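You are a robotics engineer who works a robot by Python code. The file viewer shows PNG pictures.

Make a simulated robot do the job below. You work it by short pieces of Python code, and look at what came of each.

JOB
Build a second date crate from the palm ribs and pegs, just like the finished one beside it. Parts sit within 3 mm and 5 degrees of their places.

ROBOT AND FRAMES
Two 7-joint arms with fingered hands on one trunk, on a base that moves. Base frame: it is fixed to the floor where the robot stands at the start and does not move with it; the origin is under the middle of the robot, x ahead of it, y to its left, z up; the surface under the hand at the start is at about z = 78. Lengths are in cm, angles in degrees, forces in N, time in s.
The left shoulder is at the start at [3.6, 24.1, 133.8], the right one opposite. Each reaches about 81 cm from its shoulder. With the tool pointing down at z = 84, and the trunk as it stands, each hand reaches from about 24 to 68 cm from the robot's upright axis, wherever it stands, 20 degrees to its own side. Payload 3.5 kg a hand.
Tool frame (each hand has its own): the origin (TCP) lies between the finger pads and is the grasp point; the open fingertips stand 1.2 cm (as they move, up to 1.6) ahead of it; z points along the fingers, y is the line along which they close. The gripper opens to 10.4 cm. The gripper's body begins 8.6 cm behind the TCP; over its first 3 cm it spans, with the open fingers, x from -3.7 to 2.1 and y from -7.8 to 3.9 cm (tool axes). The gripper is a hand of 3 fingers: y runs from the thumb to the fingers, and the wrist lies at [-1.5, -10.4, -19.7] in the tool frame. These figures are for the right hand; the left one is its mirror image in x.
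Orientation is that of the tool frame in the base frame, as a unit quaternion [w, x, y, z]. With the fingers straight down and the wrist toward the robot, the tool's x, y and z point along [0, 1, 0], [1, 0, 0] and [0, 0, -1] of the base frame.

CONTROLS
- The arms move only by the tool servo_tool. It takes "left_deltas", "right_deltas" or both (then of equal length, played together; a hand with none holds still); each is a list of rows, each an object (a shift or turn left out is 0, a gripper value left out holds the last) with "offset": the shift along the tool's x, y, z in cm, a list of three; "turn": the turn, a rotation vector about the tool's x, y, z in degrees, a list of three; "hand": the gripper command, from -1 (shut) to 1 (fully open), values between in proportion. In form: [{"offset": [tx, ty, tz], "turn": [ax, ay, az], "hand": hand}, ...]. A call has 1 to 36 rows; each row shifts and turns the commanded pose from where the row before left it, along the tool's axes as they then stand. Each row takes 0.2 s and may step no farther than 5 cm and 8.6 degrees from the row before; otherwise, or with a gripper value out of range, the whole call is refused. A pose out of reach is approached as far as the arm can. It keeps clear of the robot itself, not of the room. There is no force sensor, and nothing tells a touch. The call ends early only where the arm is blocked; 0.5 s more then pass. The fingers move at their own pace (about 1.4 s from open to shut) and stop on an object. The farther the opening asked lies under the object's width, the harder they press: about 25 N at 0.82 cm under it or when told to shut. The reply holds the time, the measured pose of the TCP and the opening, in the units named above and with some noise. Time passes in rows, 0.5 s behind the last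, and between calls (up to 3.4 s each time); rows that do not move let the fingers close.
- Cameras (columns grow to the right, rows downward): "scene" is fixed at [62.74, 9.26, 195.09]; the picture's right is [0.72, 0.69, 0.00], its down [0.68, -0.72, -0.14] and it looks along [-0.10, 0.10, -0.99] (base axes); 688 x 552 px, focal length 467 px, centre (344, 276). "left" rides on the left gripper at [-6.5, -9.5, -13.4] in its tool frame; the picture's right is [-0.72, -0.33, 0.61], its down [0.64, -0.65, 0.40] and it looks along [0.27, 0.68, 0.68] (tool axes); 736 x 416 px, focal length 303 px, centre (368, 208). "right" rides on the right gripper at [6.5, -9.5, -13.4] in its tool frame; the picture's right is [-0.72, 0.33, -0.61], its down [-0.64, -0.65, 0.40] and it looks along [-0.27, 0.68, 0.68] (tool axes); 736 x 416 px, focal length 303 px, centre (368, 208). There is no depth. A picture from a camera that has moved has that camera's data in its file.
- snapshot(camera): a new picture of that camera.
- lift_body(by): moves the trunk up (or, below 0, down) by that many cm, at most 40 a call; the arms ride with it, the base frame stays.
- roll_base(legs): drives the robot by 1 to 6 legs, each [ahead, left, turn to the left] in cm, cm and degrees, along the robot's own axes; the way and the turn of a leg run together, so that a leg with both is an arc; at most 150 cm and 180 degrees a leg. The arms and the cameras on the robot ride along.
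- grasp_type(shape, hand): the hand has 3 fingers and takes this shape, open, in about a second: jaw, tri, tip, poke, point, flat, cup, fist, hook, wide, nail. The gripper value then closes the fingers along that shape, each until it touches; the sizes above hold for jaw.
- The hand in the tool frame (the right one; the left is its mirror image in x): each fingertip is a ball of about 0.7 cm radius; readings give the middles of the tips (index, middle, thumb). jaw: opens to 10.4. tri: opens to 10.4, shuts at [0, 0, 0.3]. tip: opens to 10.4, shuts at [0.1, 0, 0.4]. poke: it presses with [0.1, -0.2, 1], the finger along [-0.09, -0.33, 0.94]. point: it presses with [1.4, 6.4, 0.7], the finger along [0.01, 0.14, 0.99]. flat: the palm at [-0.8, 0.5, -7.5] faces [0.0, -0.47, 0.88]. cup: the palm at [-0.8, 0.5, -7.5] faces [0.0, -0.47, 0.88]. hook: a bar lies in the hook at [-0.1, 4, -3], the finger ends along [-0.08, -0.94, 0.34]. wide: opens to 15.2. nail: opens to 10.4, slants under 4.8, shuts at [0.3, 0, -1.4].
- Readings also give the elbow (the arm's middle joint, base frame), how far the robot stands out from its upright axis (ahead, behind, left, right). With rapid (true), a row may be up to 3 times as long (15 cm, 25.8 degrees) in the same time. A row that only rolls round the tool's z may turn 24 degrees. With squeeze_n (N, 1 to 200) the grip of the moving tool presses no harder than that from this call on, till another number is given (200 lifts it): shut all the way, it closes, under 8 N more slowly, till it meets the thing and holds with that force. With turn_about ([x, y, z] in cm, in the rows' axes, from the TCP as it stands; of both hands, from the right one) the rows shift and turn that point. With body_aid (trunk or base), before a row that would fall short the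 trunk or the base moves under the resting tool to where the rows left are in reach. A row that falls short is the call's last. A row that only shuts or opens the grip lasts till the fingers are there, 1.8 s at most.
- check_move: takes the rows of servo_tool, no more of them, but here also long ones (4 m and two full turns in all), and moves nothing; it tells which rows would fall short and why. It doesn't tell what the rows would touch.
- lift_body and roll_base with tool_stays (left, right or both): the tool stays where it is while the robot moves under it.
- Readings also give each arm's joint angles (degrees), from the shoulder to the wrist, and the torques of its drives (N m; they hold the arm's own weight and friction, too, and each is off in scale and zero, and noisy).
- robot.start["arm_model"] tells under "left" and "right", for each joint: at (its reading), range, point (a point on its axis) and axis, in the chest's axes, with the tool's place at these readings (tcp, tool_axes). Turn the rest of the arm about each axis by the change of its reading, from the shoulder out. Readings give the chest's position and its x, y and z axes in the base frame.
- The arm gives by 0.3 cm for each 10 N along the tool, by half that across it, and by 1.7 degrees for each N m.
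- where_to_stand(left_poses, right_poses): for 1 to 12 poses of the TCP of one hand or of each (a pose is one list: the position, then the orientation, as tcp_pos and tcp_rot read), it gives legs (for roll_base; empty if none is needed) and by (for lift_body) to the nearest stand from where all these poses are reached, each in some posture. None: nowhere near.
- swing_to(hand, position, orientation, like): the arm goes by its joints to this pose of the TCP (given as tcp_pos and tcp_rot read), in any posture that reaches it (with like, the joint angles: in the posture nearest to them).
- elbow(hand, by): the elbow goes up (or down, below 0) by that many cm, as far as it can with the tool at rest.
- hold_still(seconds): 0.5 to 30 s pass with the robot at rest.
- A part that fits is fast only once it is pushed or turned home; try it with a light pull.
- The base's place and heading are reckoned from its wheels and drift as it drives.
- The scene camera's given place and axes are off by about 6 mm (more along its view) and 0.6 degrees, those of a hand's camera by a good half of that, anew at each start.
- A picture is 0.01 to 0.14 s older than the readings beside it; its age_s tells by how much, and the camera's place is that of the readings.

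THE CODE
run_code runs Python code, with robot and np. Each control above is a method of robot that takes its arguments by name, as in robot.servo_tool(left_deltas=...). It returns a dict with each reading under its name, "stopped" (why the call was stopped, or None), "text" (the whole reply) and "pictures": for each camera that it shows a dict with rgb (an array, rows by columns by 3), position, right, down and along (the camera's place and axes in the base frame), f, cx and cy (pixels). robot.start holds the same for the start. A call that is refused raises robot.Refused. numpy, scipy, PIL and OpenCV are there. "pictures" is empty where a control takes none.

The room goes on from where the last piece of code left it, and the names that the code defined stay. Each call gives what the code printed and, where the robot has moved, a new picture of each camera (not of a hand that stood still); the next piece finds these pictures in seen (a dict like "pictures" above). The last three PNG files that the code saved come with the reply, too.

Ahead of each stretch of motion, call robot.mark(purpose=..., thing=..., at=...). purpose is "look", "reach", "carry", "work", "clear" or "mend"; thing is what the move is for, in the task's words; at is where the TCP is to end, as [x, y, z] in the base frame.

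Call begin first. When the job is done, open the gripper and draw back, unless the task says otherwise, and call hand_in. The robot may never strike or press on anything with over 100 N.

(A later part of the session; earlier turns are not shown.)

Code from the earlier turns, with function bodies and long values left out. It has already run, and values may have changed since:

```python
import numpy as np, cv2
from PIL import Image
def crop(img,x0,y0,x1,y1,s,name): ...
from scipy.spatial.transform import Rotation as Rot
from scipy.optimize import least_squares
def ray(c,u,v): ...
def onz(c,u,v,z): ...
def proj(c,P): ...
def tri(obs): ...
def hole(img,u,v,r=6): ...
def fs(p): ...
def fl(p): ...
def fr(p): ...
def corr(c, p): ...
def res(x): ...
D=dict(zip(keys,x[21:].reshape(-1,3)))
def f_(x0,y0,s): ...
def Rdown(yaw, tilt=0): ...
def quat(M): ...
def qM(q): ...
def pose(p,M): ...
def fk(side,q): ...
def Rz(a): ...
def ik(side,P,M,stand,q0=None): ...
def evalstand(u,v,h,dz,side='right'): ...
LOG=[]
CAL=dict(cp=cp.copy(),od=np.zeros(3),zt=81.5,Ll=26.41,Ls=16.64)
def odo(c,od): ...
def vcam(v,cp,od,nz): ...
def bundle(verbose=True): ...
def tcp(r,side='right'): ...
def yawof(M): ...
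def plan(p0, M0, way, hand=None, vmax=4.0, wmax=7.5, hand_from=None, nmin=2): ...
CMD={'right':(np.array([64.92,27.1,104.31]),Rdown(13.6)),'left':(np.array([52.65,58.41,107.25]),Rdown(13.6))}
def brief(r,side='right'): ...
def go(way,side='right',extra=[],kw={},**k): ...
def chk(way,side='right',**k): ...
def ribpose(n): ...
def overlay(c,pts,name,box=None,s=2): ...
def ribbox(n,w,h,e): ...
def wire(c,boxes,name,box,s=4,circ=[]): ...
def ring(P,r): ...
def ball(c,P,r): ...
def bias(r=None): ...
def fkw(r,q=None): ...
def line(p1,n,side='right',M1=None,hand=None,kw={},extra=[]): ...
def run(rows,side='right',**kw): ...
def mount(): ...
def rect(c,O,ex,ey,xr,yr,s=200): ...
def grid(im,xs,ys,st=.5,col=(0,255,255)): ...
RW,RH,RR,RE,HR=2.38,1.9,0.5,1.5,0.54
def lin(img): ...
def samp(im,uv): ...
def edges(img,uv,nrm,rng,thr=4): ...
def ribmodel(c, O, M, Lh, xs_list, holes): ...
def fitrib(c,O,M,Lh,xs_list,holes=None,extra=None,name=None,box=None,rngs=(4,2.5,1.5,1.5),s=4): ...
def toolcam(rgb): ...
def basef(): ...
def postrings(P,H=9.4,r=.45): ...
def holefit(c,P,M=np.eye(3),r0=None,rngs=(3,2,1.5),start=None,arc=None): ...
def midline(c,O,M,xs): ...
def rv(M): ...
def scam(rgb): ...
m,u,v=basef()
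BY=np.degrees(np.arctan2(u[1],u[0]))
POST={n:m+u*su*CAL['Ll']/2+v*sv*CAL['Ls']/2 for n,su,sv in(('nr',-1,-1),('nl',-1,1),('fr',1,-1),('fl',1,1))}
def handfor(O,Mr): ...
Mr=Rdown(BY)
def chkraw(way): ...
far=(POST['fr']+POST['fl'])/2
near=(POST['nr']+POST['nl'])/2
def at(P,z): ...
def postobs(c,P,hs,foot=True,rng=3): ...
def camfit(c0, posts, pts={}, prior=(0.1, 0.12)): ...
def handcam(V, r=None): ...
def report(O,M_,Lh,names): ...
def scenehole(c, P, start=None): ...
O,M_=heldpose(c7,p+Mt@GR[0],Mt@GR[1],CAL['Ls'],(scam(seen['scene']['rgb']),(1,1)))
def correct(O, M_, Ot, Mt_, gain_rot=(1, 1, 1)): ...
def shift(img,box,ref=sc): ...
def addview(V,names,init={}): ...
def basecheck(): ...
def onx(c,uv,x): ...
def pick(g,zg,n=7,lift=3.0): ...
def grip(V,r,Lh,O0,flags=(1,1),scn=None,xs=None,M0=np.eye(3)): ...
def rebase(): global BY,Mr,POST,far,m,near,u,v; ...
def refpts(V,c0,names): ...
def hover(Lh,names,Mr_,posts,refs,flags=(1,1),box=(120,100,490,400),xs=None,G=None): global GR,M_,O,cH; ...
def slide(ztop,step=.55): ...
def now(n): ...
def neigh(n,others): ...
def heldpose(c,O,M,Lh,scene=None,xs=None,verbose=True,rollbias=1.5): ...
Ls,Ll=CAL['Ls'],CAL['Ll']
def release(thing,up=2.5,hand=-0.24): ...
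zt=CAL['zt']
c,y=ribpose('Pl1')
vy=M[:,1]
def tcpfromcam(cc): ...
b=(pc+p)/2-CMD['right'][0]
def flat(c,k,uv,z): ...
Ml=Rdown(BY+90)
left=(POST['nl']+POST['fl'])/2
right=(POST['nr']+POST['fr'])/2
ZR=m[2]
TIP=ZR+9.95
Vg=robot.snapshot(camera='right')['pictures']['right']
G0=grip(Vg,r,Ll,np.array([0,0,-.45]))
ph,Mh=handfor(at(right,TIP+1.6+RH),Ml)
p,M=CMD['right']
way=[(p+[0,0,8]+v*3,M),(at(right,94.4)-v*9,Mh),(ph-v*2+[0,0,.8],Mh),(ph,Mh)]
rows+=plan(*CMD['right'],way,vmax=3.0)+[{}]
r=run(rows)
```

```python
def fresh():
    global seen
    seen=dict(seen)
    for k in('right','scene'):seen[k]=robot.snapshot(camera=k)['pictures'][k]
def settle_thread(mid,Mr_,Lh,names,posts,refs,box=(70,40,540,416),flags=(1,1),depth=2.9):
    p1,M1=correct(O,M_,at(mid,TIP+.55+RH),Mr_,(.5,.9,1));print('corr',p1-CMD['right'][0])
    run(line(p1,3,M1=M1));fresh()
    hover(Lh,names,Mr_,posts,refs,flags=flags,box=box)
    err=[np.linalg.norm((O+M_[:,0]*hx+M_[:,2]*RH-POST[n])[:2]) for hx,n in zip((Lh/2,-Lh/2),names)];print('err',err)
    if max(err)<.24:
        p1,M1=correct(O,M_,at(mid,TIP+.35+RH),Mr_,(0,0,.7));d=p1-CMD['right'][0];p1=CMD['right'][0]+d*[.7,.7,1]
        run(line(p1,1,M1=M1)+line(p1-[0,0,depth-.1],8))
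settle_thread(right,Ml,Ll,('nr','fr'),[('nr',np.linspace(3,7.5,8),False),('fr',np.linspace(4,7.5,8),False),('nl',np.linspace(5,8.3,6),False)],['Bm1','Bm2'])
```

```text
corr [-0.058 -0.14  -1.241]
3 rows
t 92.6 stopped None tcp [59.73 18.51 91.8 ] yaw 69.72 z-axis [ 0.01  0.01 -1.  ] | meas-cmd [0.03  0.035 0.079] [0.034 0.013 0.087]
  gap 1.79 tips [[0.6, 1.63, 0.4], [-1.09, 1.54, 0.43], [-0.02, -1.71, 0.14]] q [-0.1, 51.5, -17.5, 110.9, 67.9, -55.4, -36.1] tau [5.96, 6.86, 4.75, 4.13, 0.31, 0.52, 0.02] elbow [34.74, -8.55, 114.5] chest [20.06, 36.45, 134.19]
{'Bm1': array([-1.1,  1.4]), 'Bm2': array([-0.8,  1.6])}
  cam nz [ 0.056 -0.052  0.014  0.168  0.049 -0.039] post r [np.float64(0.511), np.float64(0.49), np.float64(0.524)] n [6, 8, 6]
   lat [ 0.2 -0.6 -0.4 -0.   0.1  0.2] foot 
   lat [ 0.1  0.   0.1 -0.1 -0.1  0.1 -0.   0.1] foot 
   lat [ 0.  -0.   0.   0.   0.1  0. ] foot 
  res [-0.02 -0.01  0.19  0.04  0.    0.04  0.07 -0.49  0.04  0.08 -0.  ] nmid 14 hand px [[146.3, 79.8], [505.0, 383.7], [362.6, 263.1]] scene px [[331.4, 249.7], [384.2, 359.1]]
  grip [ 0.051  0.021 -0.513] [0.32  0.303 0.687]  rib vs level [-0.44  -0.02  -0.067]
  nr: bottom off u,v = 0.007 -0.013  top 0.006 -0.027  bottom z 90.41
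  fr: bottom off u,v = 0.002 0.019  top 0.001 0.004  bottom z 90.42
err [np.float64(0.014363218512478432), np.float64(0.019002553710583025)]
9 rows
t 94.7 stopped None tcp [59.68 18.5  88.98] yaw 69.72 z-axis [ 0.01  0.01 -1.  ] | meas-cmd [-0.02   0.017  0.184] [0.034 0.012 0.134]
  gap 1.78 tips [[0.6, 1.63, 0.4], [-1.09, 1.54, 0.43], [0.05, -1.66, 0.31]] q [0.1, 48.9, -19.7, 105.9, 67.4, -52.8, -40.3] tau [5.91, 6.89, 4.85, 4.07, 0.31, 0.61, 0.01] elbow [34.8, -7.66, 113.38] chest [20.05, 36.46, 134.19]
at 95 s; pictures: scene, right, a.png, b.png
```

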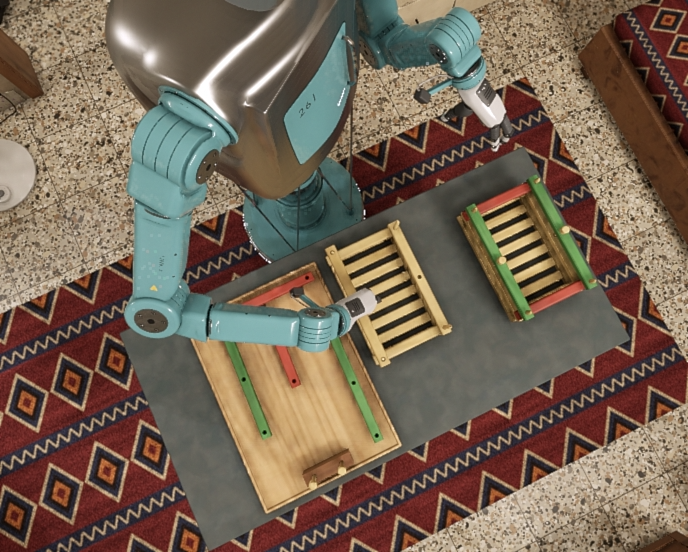

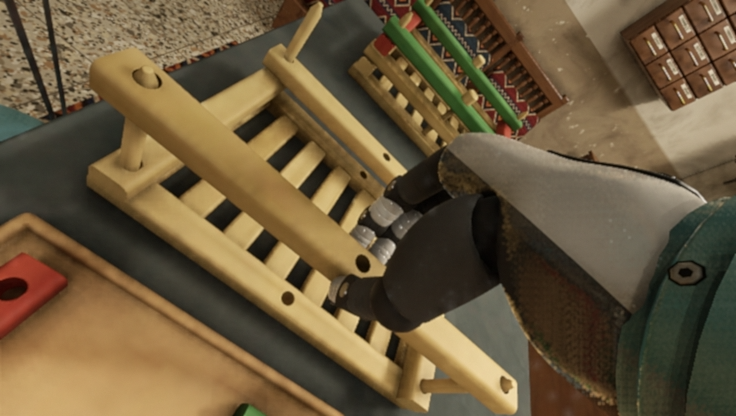

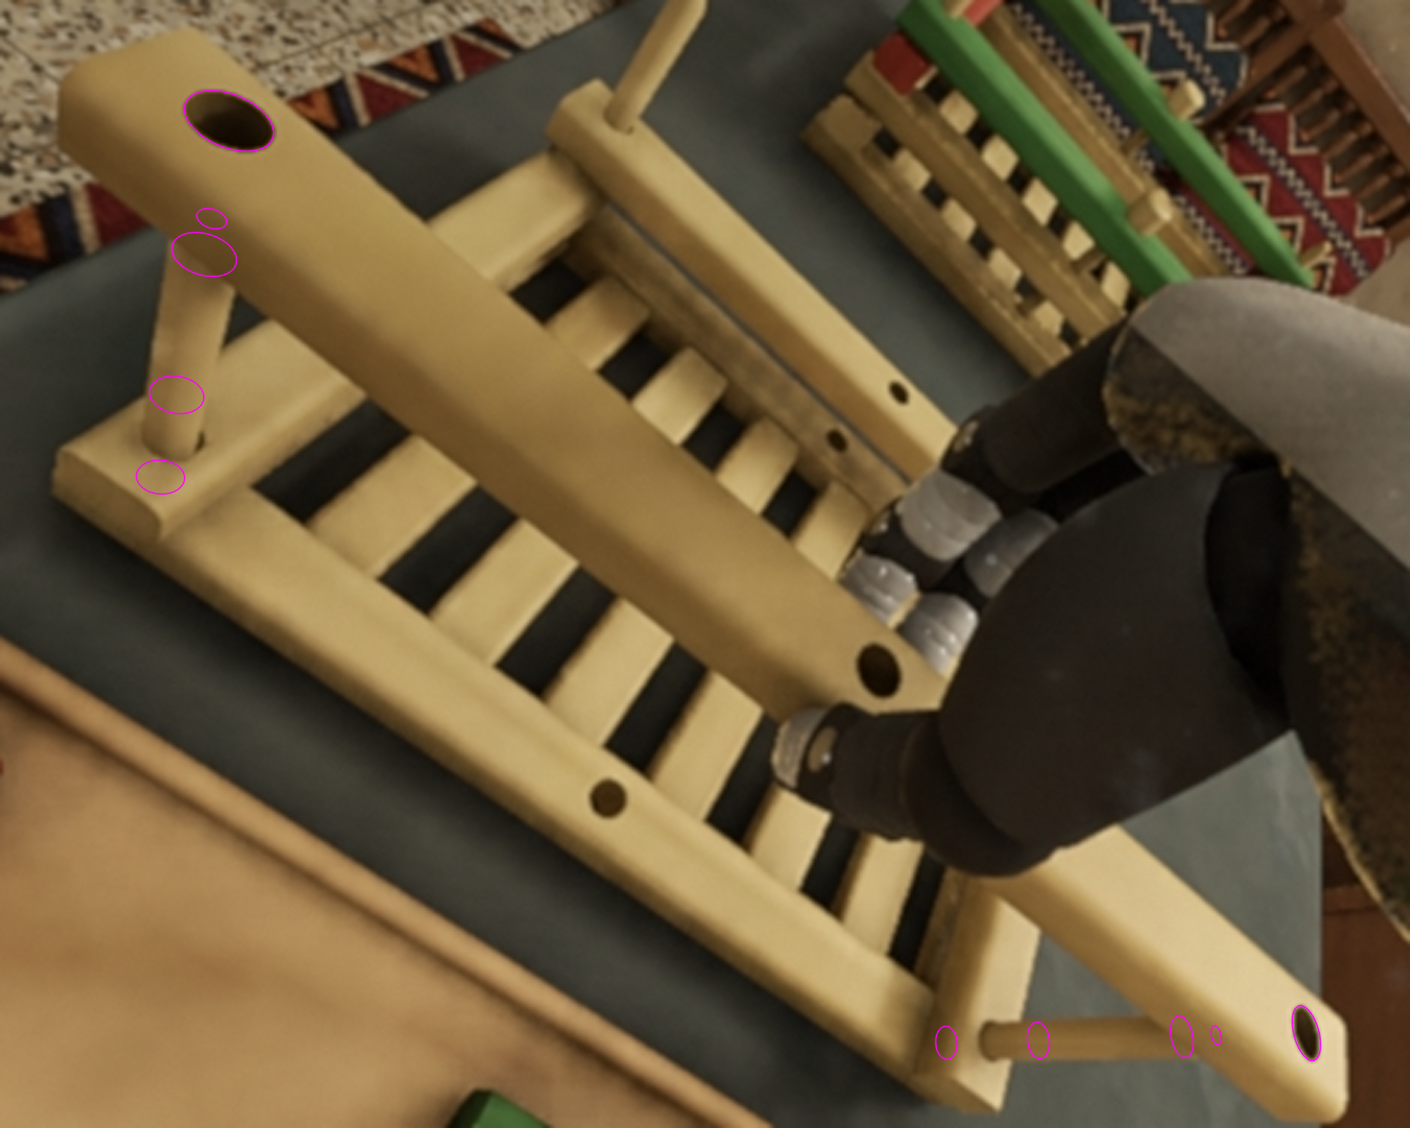

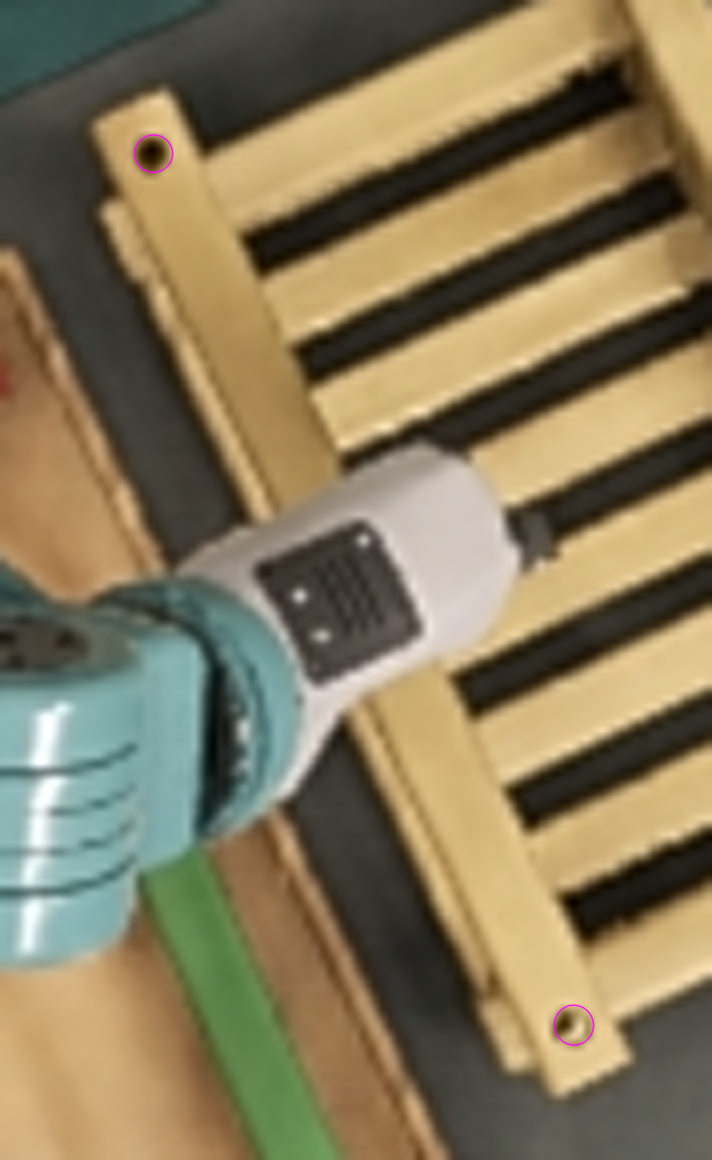

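```python
r=slide(ZR+2*RH-.1)
```

```text
12 rows
t 97.6 stopped None tcp [59.75 18.45 83.25] yaw 69.61 z-axis [ 0.012  0.01  -1.   ] | meas-cmd [ 0.05  -0.033  0.074] [ 0.014 -0.1    0.02 ]
  gap 0.37 tips [[0.71, 0.41, 0.23], [-1.05, 0.34, 0.11], [-0.12, -0.04, -0.09]] q [1.0, 43.8, -23.2, 95.4, 68.0, -47.8, -49.0] tau [6.17, 6.32, 4.03, 4.62, 0.42, 0.45, 0.09] elbow [34.27, -5.41, 111.22] chest [20.06, 36.45, 134.19]
at 98 s; pictures: scene, right
```

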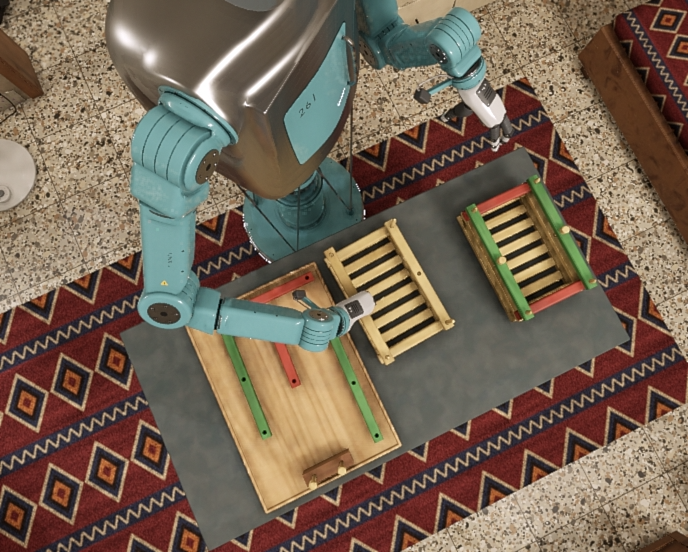

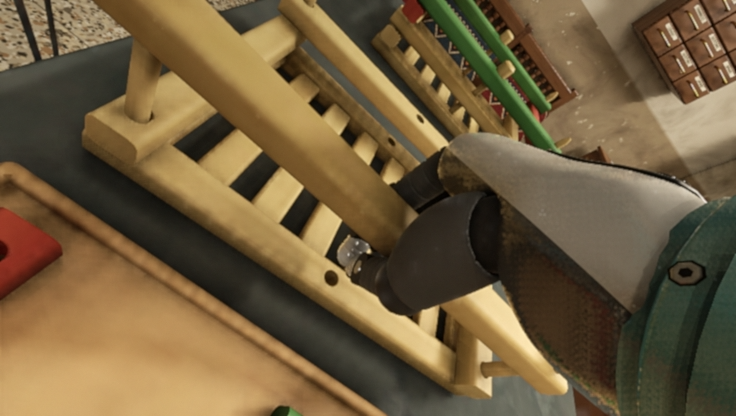

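```python
V=seen['right'];VM=V
crop(V['rgb'],60,0,600,416,3,'a.png')
crop(seen['scene']['rgb'],305,205,470,380,7,'b.png')
Vl=robot.snapshot(camera='left')['pictures']['left'];Image.fromarray(Vl['rgb']).save('c.png')
print(LOG[-1]['text'])
```

```text
time_s: 97.6
left_tcp_pos: [52.74, 58.41, 107.23]
left_tcp_rot: [0.0, 0.618, 0.786, 0.0]
left_finger_gap: 10.37
left_shape: jaw
left_fingertips: [[-0.61, 5.88, 0.29], [1.12, 5.91, 0.46], [0.08, -5.88, 0.18]]
left_joint angles: [15.1, 1.2, -21.8, 136.4, -8.5, -112.9, 17.2]
left_joint torques: [5.35, -1.43, 0.43, 3.72, -0.27, 0.74, 0.04]
left_elbow: [25.32, 62.08, 105.14]
right_tcp_pos: [59.75, 18.45, 83.25]
right_tcp_rot: [0.005, 0.177, 0.984, 0.006]
right_finger_gap: 0.37
right_shape: jaw
right_fingertips: [[0.71, 0.41, 0.23], [-1.05, 0.34, 0.11], [-0.12, -0.04, -0.09]]
right_joint angles: [1.0, 43.8, -23.2, 95.4, 68.0, -47.8, -49.0]
right_joint torques: [6.17, 6.32, 4.03, 4.62, 0.42, 0.45, 0.09]
right_elbow: [34.27, -5.41, 111.22]
right joints allow a turn about the tool's z of: [80.0, -170.0]
trunk travel left (down, up): [-43.3, 32.1]
robot x, y, heading: [18.7, 36.07, 13.4]
stands out: [46.2, 24.0, 30.1, 51.6]
chest position: [20.06, 36.45, 134.19]
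chest axes: [[0.9711, 0.2344, -0.045], [-0.2346, 0.9721, 0.0], [0.0438, 0.0105, 0.999]]
at 98 s; pictures: a.png, b.png, c.png
```

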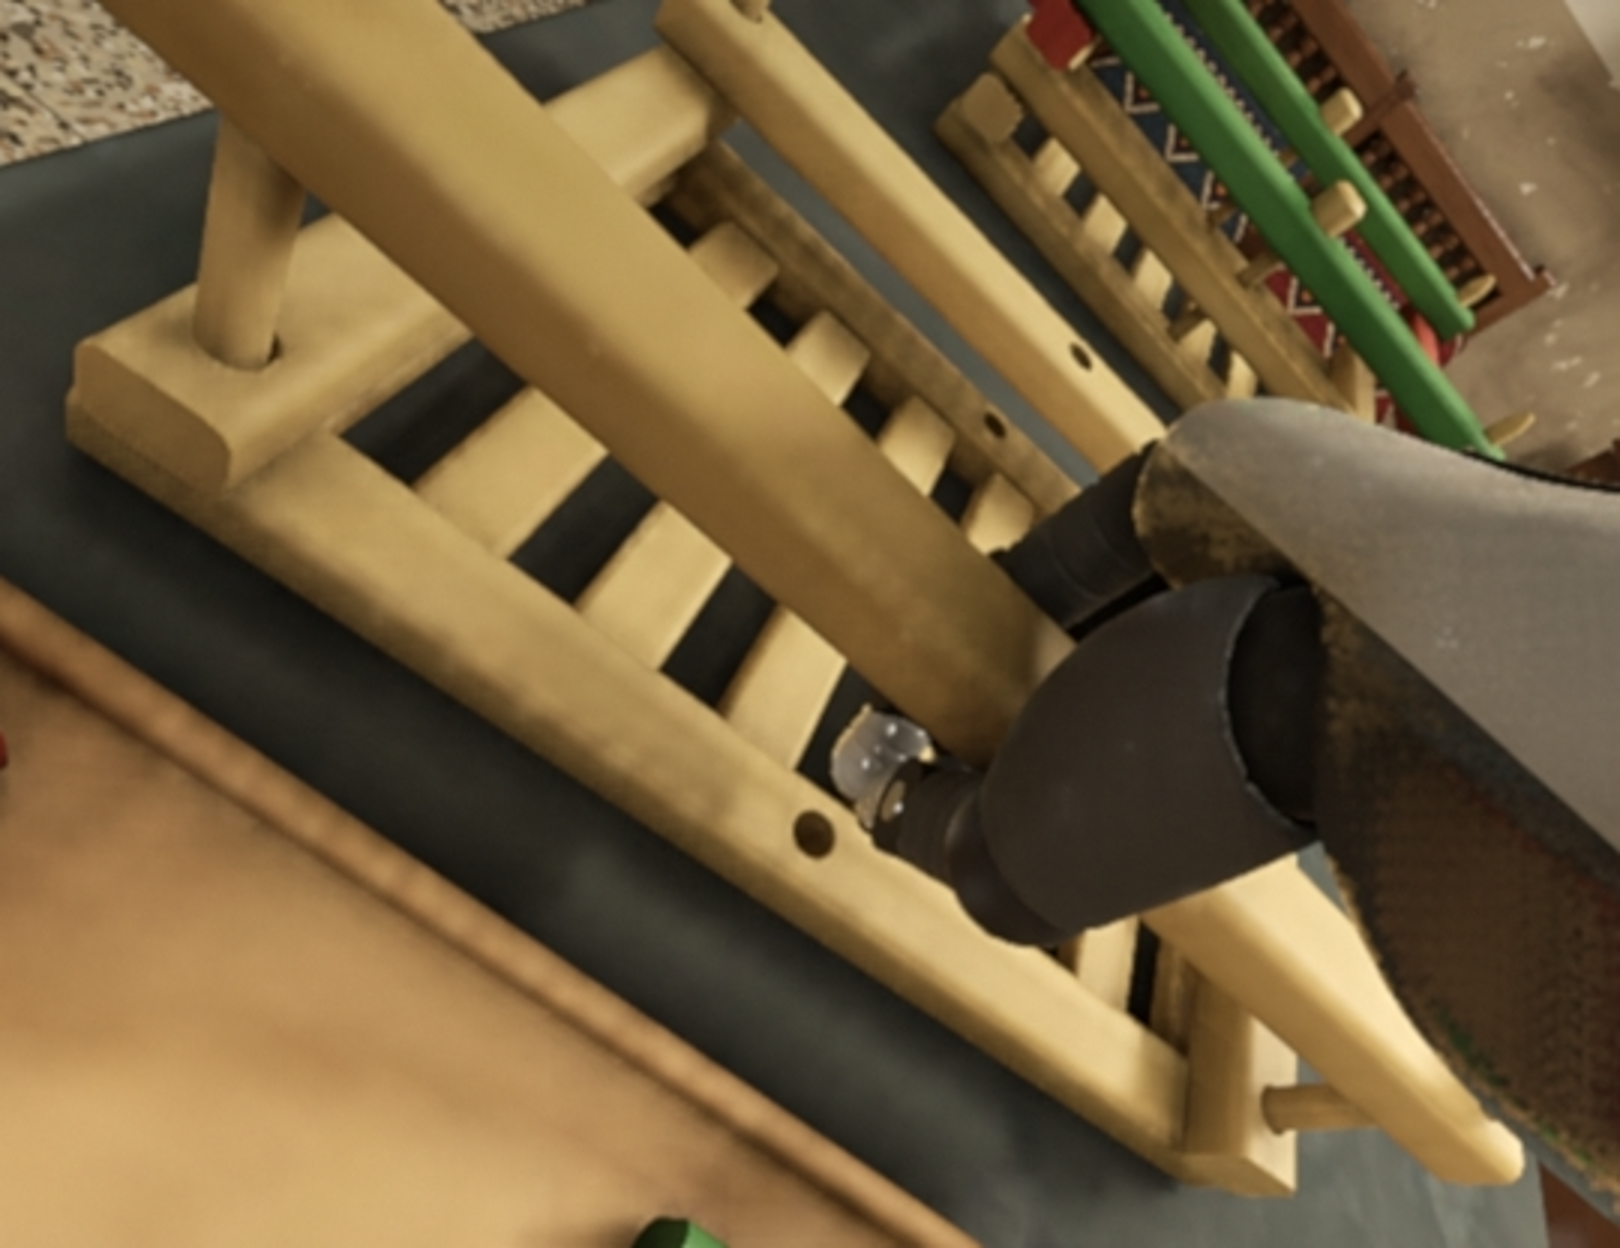

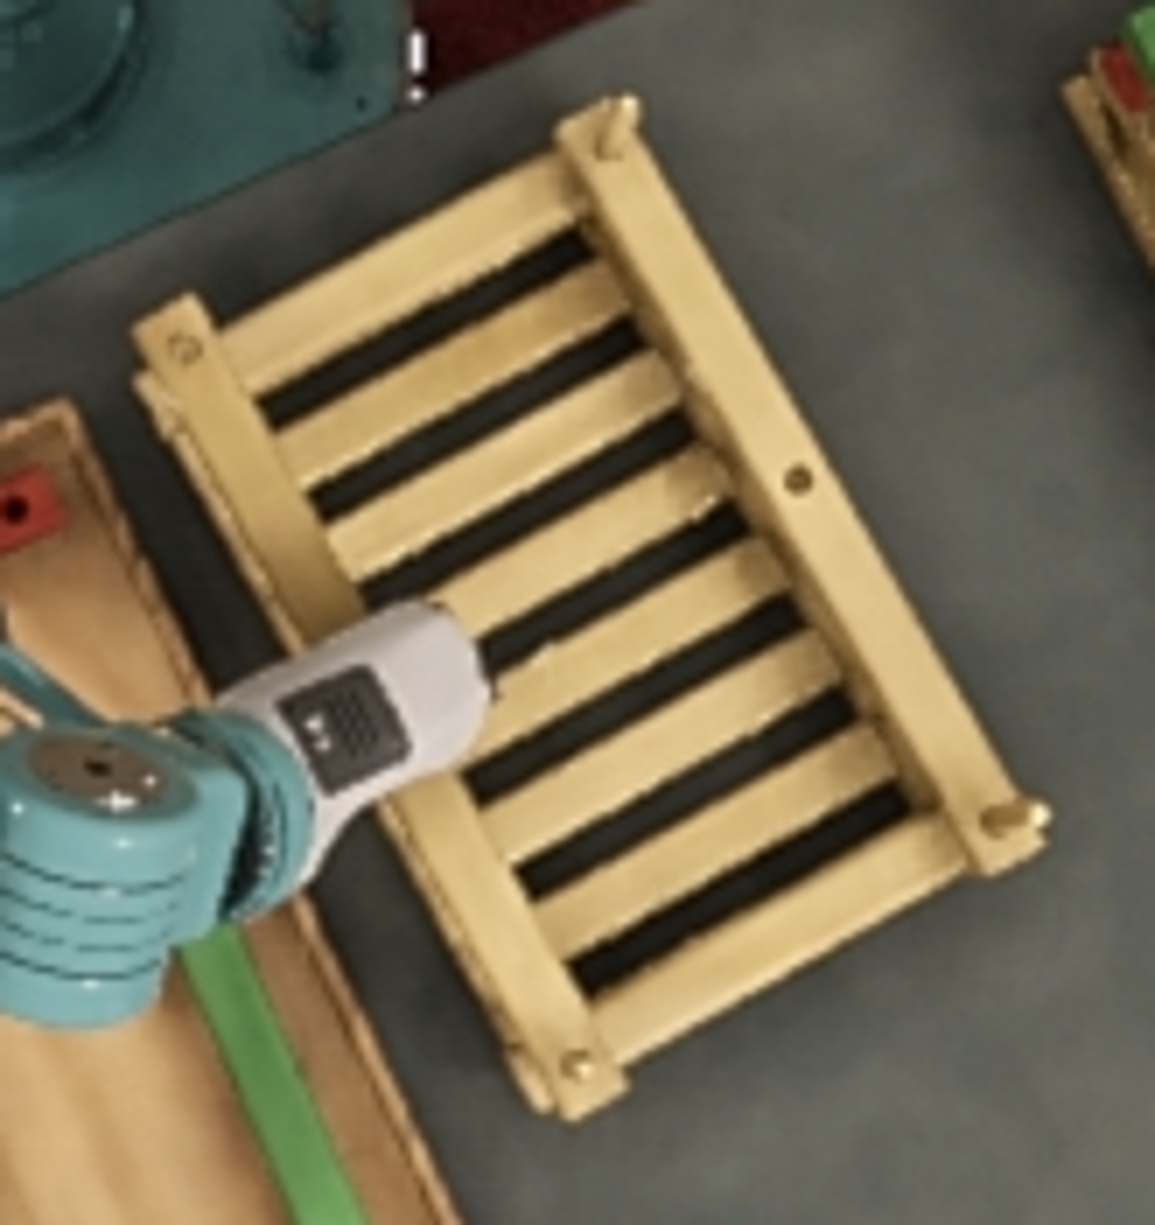

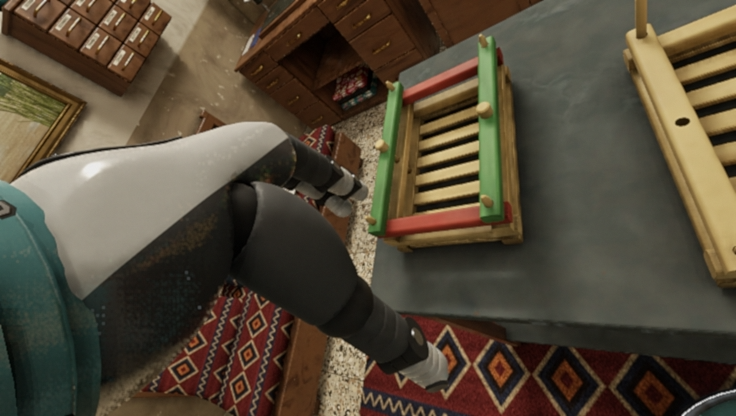

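```python
c0=handcam(VM);cs=scam(seen['scene']['rgb']);cl=corr(Vl,CAL['cp'][1])
h1=holefit(c0,onz(c0,331,278,ZR),start=hole(VM['rgb'],331,278,11))[0];h2=hole(VM['rgb'],391,141,6);h3=hole(VM['rgb'],420,118,6)
print('Bm1',onz(c0,*h1,ZR),'Bm2',onz(c0,*h2,ZR),D['Bm1'],D['Bm2'])
hs_=scenehole(cs,onz(cs,419,273,84));hl=holefit(cl,onz(cl,683,122,84),start=hole(Vl['rgb'],683,122,12))[0]
print('left rib mid',tri([(c0,h3),(cs,hs_),(cl,hl)]))
Sd=f_(305,205,7)
for n,uv in(('nl',(622,105)),('fl',(1037,813)),('fr',(578,1066)),('nr',(184,348))):print(n,onz(cs,*Sd(*uv),TIP),POST[n])
Vd=f_(60,0,3)
B1,B2=onz(c0,*h1,ZR),onz(c0,*h2,ZR)
def setbase(m_,yaw):
    global m,u,v,BY,POST,far,near,left,right,Mr,Ml
    m=np.array(m_,float);BY=yaw;u=Rz(yaw)[:,0];v=Rz(yaw)[:,1];Mr=Rdown(BY);Ml=Rdown(BY+90)
    POST={n:m+u*su*13.5+v*sv*8.5 for n,su,sv in(('nr',-1,-1),('nl',-1,1),('fr',1,-1),('fl',1,1))}
    far=(POST['fr']+POST['fl'])/2;near=(POST['nr']+POST['nl'])/2;left=(POST['nl']+POST['fl'])/2;right=(POST['nr']+POST['fr'])/2
tipsS={n:Sd(*uv) for n,uv in(('nl',(622,105)),('fl',(1037,813)),('fr',(578,1066)))}
def f(x):
    setbase([x[0],x[1],ZR],x[2]);r=[(proj(cs,at(POST[n],TIP))-uv)/.5 for n,uv in tipsS.items()]
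    r+=[(proj(c0,right)-h1)/1.5,(proj(c0,left)-h2)/1.5,(proj(cs,at(left,83.9))-hs_)/.3];return np.concatenate(r)
s=least_squares(f,[m[0],m[1],BY]);print(s.x,f(s.x));
# rib on the two post axes: heights and roll from its outline
lo=[Vd(*q) for q in((125,20),(300,190),(525,385),(700,535),(850,665),(1200,965),(1350,1090),(1430,1160))]
hi=[Vd(*q) for q in((440,5),(545,105),(750,315),(950,515),(1050,615),(1310,868))]
def rp(x):
    a=at(POST['nr'],x[0]);b=at(POST['fr'],x[1]);ex=(a-b)/np.linalg.norm(a-b);ey=v;ez=np.cross(ex,ey)
    return (a+b)/2,np.stack([ex,ey,ez],1)@Rot.from_rotvec([np.radians(x[2]),0,0]).as_matrix()
def g(x):
    O,M_=rp(x);uv,nr=ribmodel(c0,O,M_,27,[np.array([-5.,5]),np.array([-5.,5])],[])
    d1=[(q-uv[0])@nr[0] for q in hi];d2=[(q-uv[2])@nr[2] for q in lo];return np.r_[d1,d2,x[2]/3]
s2=least_squares(g,[87,87,0]);print(s2.x,s2.fun)
O,M_=rp(s2.x);p,Mt=tcp(LOG[-1]);print('rib in tool',Mt.T@(O-p),rv(Mt.T@M_))
```

```text
Bm1 [59.983 18.682 79.989] Bm2 [65.089 34.828 79.989] [59.684 18.55  79.988] [65.794 34.438 79.99 ]
left rib mid (array([65.223, 34.905, 83.951]), [array([0.2, 0. ]), array([0.2, 0. ]), array([0.6, 0.2])])
nl [52.252 38.892 89.939] [53.188 39.282 79.989]
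fl [78.064 30.774 89.939] [78.398 29.588 79.989]
fr [72.713 14.538 89.939] [72.29  13.706 79.989]
nr [47.325 22.794 89.939] [47.081 23.401 79.989]
[ 62.557  26.77  -17.783] [ 0.838 -0.306 -0.563 -0.129  0.764  0.533 -0.196 -0.01   0.309  0.037 -0.637 -0.082]
[88.857 87.33  -1.892] [-1.271 -2.297 -0.81  -0.512 -0.364 -1.632 -1.672  2.817  2.659  2.116  2.011  0.926 -0.437 -0.326 -0.631]
rib in tool [-0.156  0.351 -4.838] [-1.049  3.738 -2.528]
at 98 s; pictures: none, as the robot has not moved
```

```python
robot.mark(purpose="mend",thing="second plain long palm rib (canted on the right posts)",at=[float(a) for a in CMD['right'][0]])
r=run([dict(hand=-0.05),{}])
```

```text
2 rows
t 99.6 stopped None tcp [59.79 18.45 83.27] yaw 69.72 z-axis [ 0.012  0.01  -1.   ] | meas-cmd [ 0.09  -0.033  0.094] [ 0.014 -0.101  0.133]
  gap 4.88 tips [[0.6, 3.1, 0.4], [-1.15, 3.13, 0.42], [-0.04, -3.35, 0.33]] q [1.1, 43.8, -23.2, 95.3, 68.0, -47.9, -49.0] tau [5.27, 6.48, 3.9, 3.89, 0.44, 0.26, 0.12] elbow [34.36, -5.38, 111.3] chest [20.06, 36.45, 134.19]
at 100 s; pictures: scene, right
```

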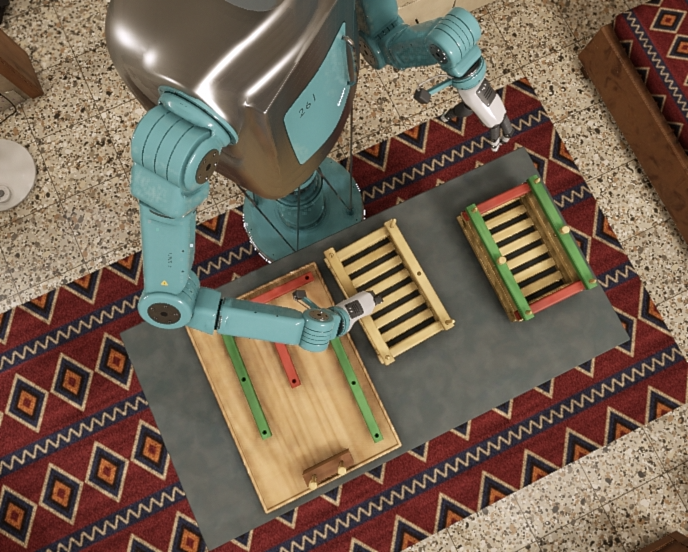

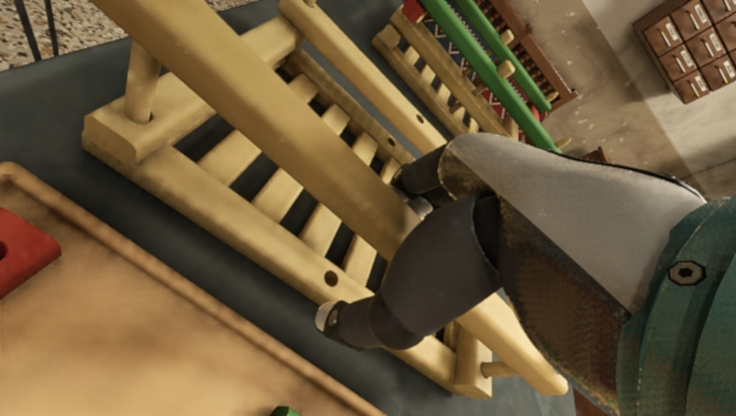

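```python
pp=right-u*10.2
robot.mark(purpose="mend",thing="second plain long palm rib (press its high end level)",at=[float(a) for a in at(pp,88.5)])
p,M=CMD['right']
rows=line(at(right,86.5),3,M1=Ml)+line(at(right,91.4),4)
rows+=plan(*CMD['right'],[(at(pp,91.0)-v*.3,Ml)],vmax=2.2,hand=-0.97);CMD['right']=(at(pp,91.0)-v*.3,Ml)
r=run(rows+[{}])
```

```text
15 rows
t 103.1 stopped None tcp [50.21 21.57 90.97] yaw 72.05 z-axis [ 0.002  0.002 -1.   ] | meas-cmd [ 0.053  0.064 -0.03 ] [ 0.095 -0.131 -0.162]
  gap 0.04 tips [[0.62, 0.69, 0.4], [-1.11, 0.38, 0.4], [-0.01, -0.98, 0.25]] q [-14.4, 51.9, -18.3, 127.1, 53.2, -52.2, -24.9] tau [3.06, 5.7, 3.23, 4.59, 0.25, 0.35, 0.09] elbow [30.21, -9.72, 114.45] chest [20.16, 36.45, 133.86]
at 103 s; pictures: scene, right
```

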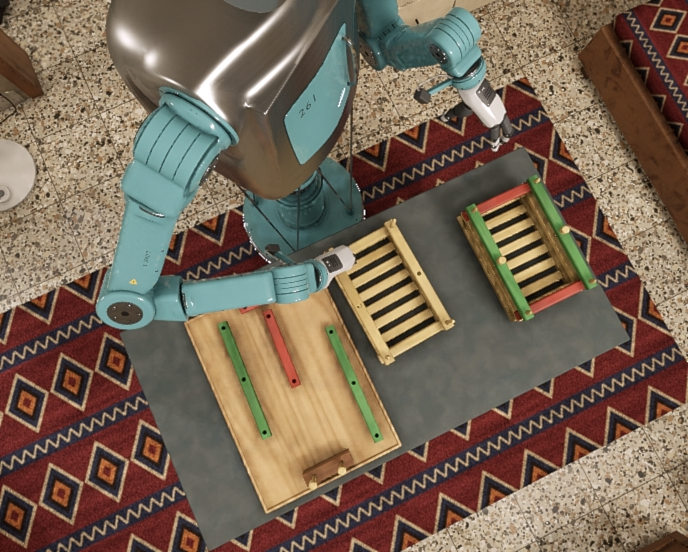

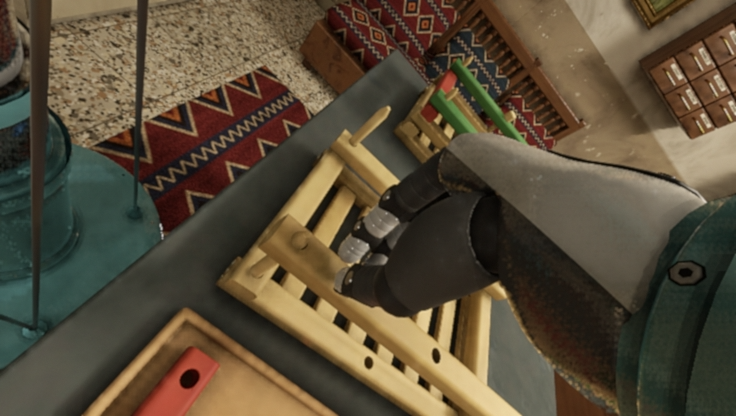

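```python
V=seen['right'];c0=handcam(V);p,Mt=tcp(LOG[-1])
def onaxis(c,uv,P):
    s=least_squares(lambda z:proj(c,at(P,z[0]))-uv,[86.]);return s.x[0],s.fun
print('mid hole',onaxis(c0,hole(V['rgb'],436,355,8),right),'base hole',onaxis(c0,hole(V['rgb'],369,362,7),right),'near hole',onaxis(c0,np.array([300,242]),POST['nr']))
wire(c0,[],'a.png',(200,170,480,416),5,[ring(at(POST['nr'],z),.5) for z in(82,88.9)]+[ring(at(POST['nr'],TIP),.15)]+[ring(at(right,z),.55) for z in(ZR,88.1)])
```

```text
mid hole (np.float64(88.0282924675628), array([0.105, 1.089])) base hole (np.float64(79.963199475192), array([0.06 , 0.625])) near hole (np.float64(88.95690433234459), array([-1.586, -2.184]))
at 103 s; pictures: a.png
```

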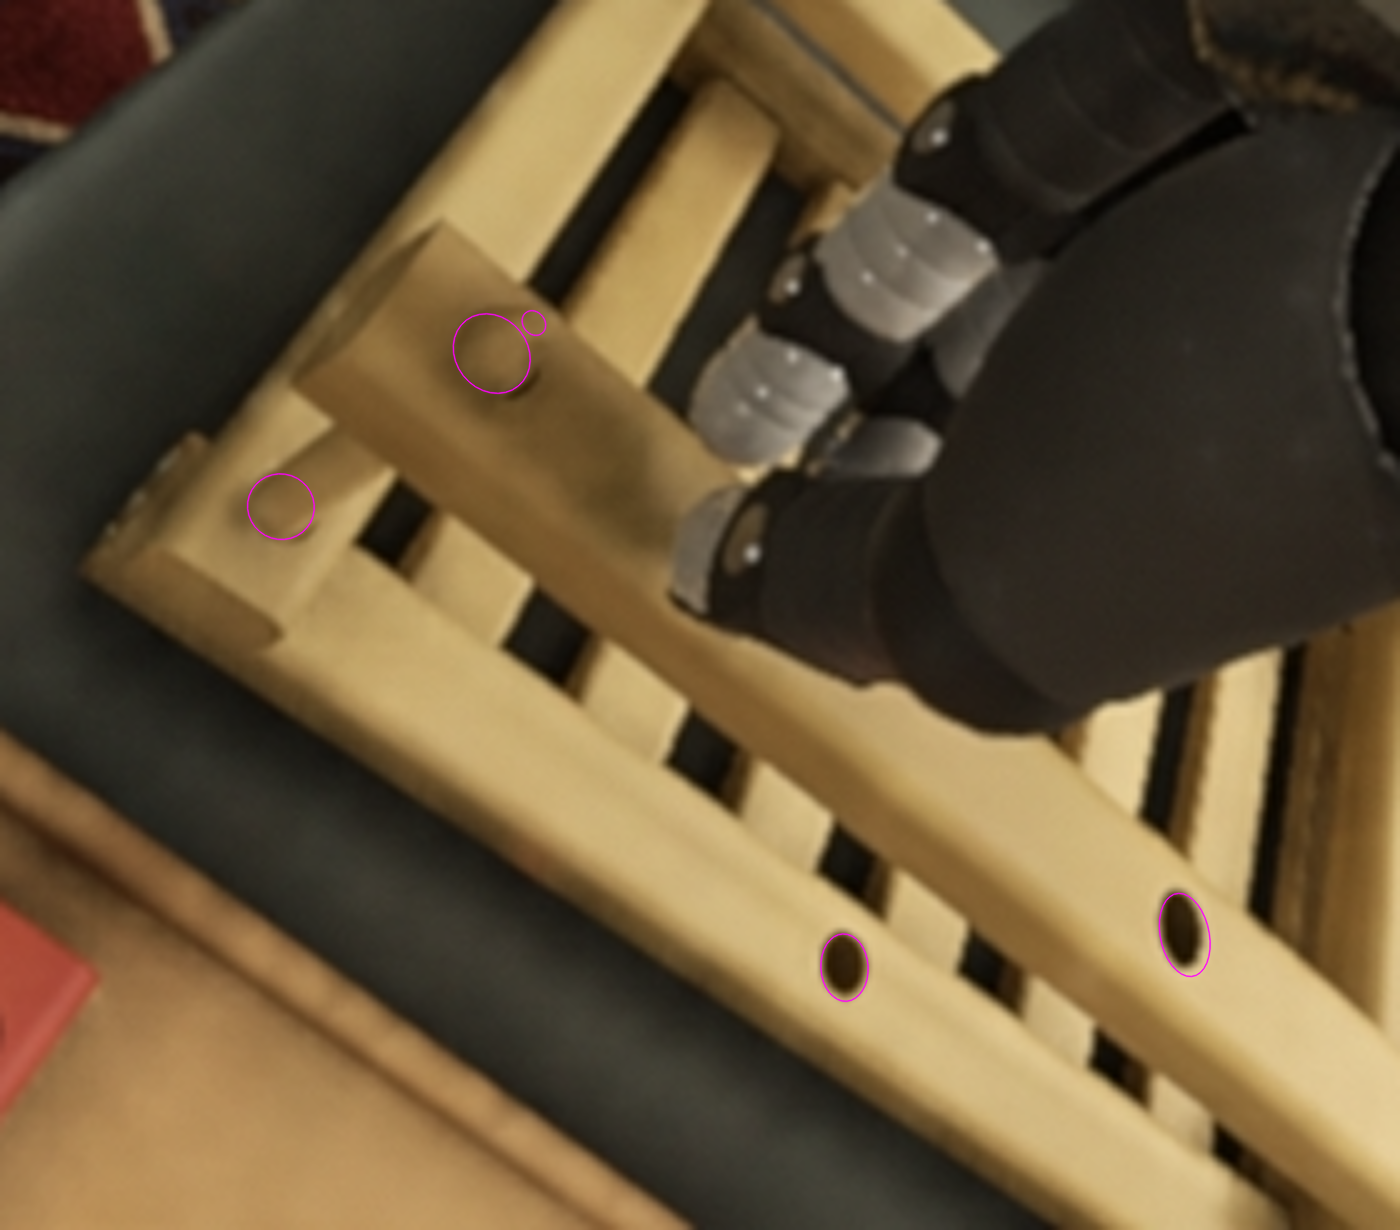

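```python
p=CMD['right'][0]
r=run(line(at(p,90.0),2)+line(at(p,88.6),5))
```

```text
7 rows
t 104.9 stopped None tcp [50.34 21.71 89.77] yaw 72.05 z-axis [ 0.004  0.015 -1.   ] | meas-cmd [0.183 0.204 1.17 ] [ 0.888 -0.255 -0.162]
  gap 0.0 tips [[0.6, 0.05, 0.28], [-1.02, 0.12, 0.24], [-0.13, -0.34, 0.17]] q [-14.1, 50.9, -19.6, 124.2, 53.7, -49.9, -27.3] tau [-2.02, 7.04, 0.01, -2.01, -1.3, -1.24, -0.26] elbow [30.03, -9.48, 114.03] chest [19.97, 36.45, 133.88]
at 105 s; pictures: scene, right
```

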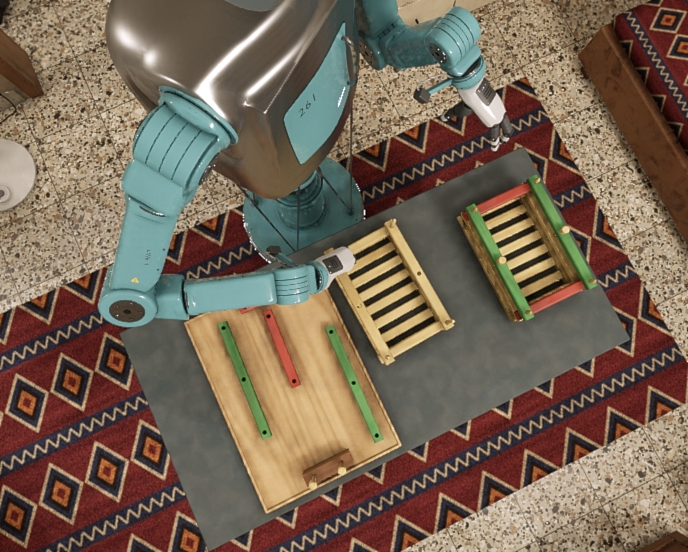

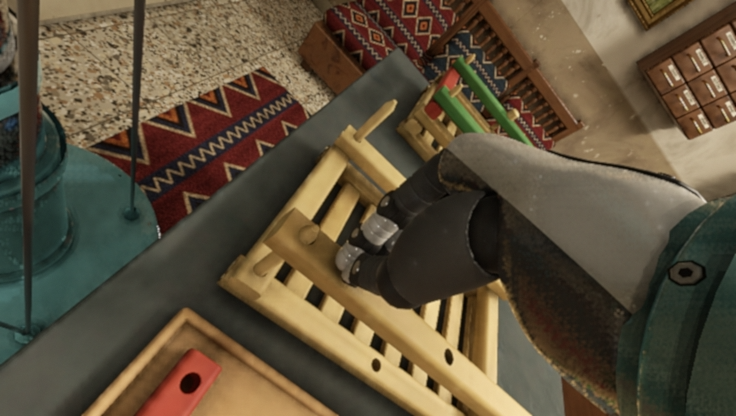

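```python
p=CMD['right'][0]
Mtilt=Ml@Rot.from_rotvec([0,np.radians(3.4),0]).as_matrix()
robot.mark(purpose="mend",thing="second plain long palm rib (grip it again and level it)",at=[float(a) for a in at(right,87.5)])
rows=line(at(p,90.2),3)+line(at(p,91.2),1)
w=(at(right,90.3)-u*.0,Mtilt)
rows+=plan(*CMD['right'],[(at(right,91.2)-u*3,Mtilt),w],vmax=2.2,hand=-0.2);CMD['right']=w
r=run(rows+[{}])
```

```text
12 rows
t 107.6 stopped None tcp [60.13 18.72 90.53] yaw 72.15 z-axis [-0.058  0.019 -0.998] | meas-cmd [0.169 0.044 0.23 ] [ 0.058  0.073 -0.068]
  gap 4.21 tips [[0.56, 2.74, 0.38], [-1.15, 2.84, 0.4], [0.1, -2.94, 0.26]] q [5.4, 50.4, -21.5, 104.5, 73.5, -58.1, -41.1] tau [6.32, 6.99, 4.46, 3.55, 0.49, 0.32, 0.01] elbow [36.57, -7.52, 113.87] chest [20.22, 36.38, 133.89]
at 108 s; pictures: scene, right
```

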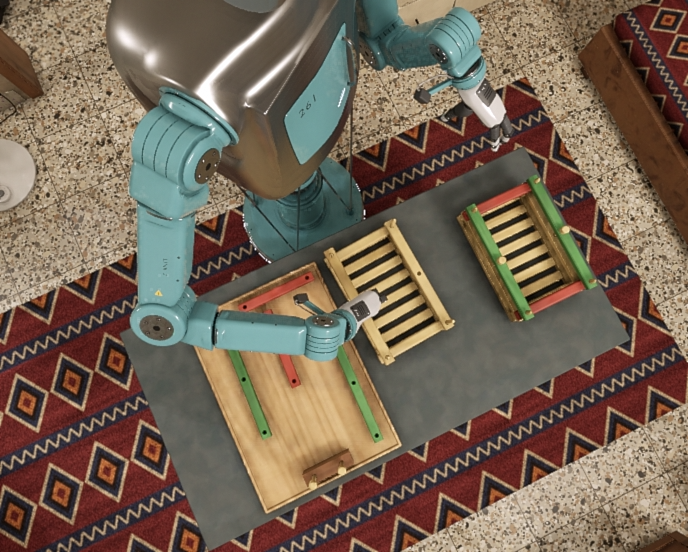

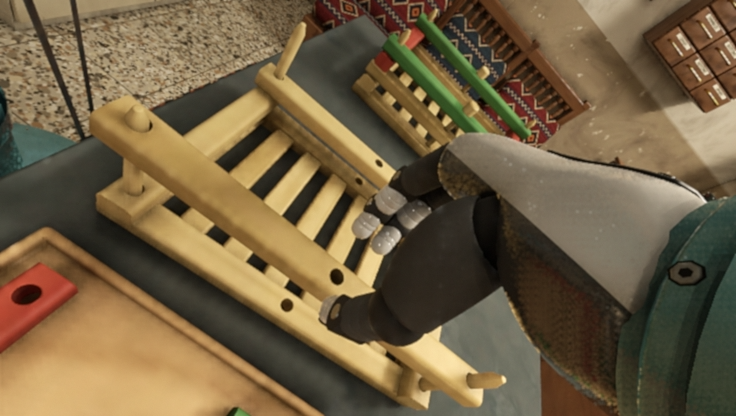

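```python
V=seen['right'];c0=handcam(V);p,Mt=tcp(LOG[-1]);cs=scam(seen['scene']['rgb'])
def basefit(c,holes,posts,sceneobs=[],verbose=True):
    # base pose (x,y,yaw,z) in the frame of camera c; holes: (side,z offset,uv)
    x=np.array([m[0],m[1],BY,m[2]]);x00=x.copy()
    for rng in(3.5,2):
        setbase([x[0],x[1],x[3]],x[2]);ob=[(n,postobs(c,POST[n].copy(),np.array(hs),False,rng)) for n,hs in posts]
        def f(x):
            setbase([x[0],x[1],x[3]],x[2]);r=[[(x[3]-x00[3])/.1]]
            for n,o in ob:
                if len(o['A']):r.append(((proj(c,o['A']-o['P']+POST[n])-o['mid'])*o['nr']).sum(1)/.3/np.sqrt(max(1,len(o['A'])/2)))
            for sd,dz,uv in holes:r.append((proj(c,(left if sd=='l' else right)+[0,0,dz])-uv)/.3)
            for cc,sd,dz,uv,sg in sceneobs:r.append((proj(cc,(left if sd=='l' else right)+[0,0,dz])-uv)/sg)
            return np.concatenate(r)
        x=least_squares(f,x,loss='soft_l1').x
    rr=f(x)
    if verbose:print('base',x,'n',[len(o['A']) for n,o in ob],np.round(rr,1))
    return x
pts=refpts(V,c0,['R2b']);
hb1=holefit(c0,right,start=hole(V['rgb'],286,304,10))[0];hb2=hole(V['rgb'],359,181,5);hb3=hole(V['rgb'],378,163,5)
basefit(c0,[('r',0,hb1),('l',0,hb2),('l',3.95,hb3)],[('nr',np.linspace(3,6,6)),('nl',np.linspace(5,8.3,6)),('fr',np.linspace(8.3,9,3))])
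hm=holefit(c0,at(right,88),start=hole(V['rgb'],337,276,10))[0];print(onaxis(c0,hm,right))
def ribonposts(c,a,b,hm,z0,xs=np.r_[np.linspace(3,12,14)],xs2=np.linspace(-12.5,-8.5,6)):
    # rib threaded on posts a (+x) and b: heights at both posts and roll
    def rp(x):
        A=at(POST[a],x[0]);B=at(POST[b],x[1]);ex=(A-B)/np.linalg.norm(A-B);ey=np.cross([0,0,-1],ex);ey/=np.linalg.norm(ey);ez=np.cross(ex,ey)
        return (A+B)/2+ey*x[3]+ex*x[4],np.stack([ex,ey,ez],1)@Rot.from_rotvec([np.radians(x[2]),0,0]).as_matrix()
    x=np.r_[z0,0,0,0];X=np.r_[xs,xs2]
    for rng in(5,3,2):
        O,M_=rp(x);uv,nr=ribmodel(c,O,M_,27,[X,X],[]);E,ok=edges(c['rgb'],uv,nr,rng)
        def f(x):
            O,M_=rp(x);uv,_=ribmodel(c,O,M_,27,[X,X],[]);r=[((uv-E)*nr).sum(1)[ok]/.7,[x[2]/2,x[3]/.05,x[4]/.05]]
            if hm is not None:r.append((proj(c,O)-hm)/.2)
            return np.concatenate(r)
        x=least_squares(f,x,loss='cauchy').x
    print('rib on posts',x,'tilt',np.degrees((x[0]-x[1])/np.linalg.norm(POST[a]-POST[b])));return rp(x)
O,M_=ribonposts(c0,'nr','fr',hm,[88.8,87.2]);pc,Mc=tcpfromcam(c0);print('in tool',Mc.T@(O-pc),rv(Mc.T@M_))
wire(c0,[],'a.png',(70,60,540,416),3,[ring(O+M_[:,0]*hx,HR) for hx in(13.5,0,-13.5)]+[ring(at(POST[n],TIP),.15) for n in POST])
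```

```text
{'R2b': array([ 0.4, -0.7])}
base [ 62.553  26.839 -17.659  80.004] n [2, 6, 3] [ 0.2 -1.2  0.9 -0.3 -0.2 -0.3  0.9 -0.1 -0.1  0.4  0.4 -0.7 -0.4  0.5  1.6 -0.4 -0.7 -0.1]
(np.float64(88.1513011069831), array([-0.136, -0.236]))
rib on posts [89.241 87.535  0.462 -0.149  0.065] tilt 3.619709551077482
in tool [ 0.077 -0.185  2.081] [ 0.507  0.201 -0.204]
at 108 s; pictures: a.png
```

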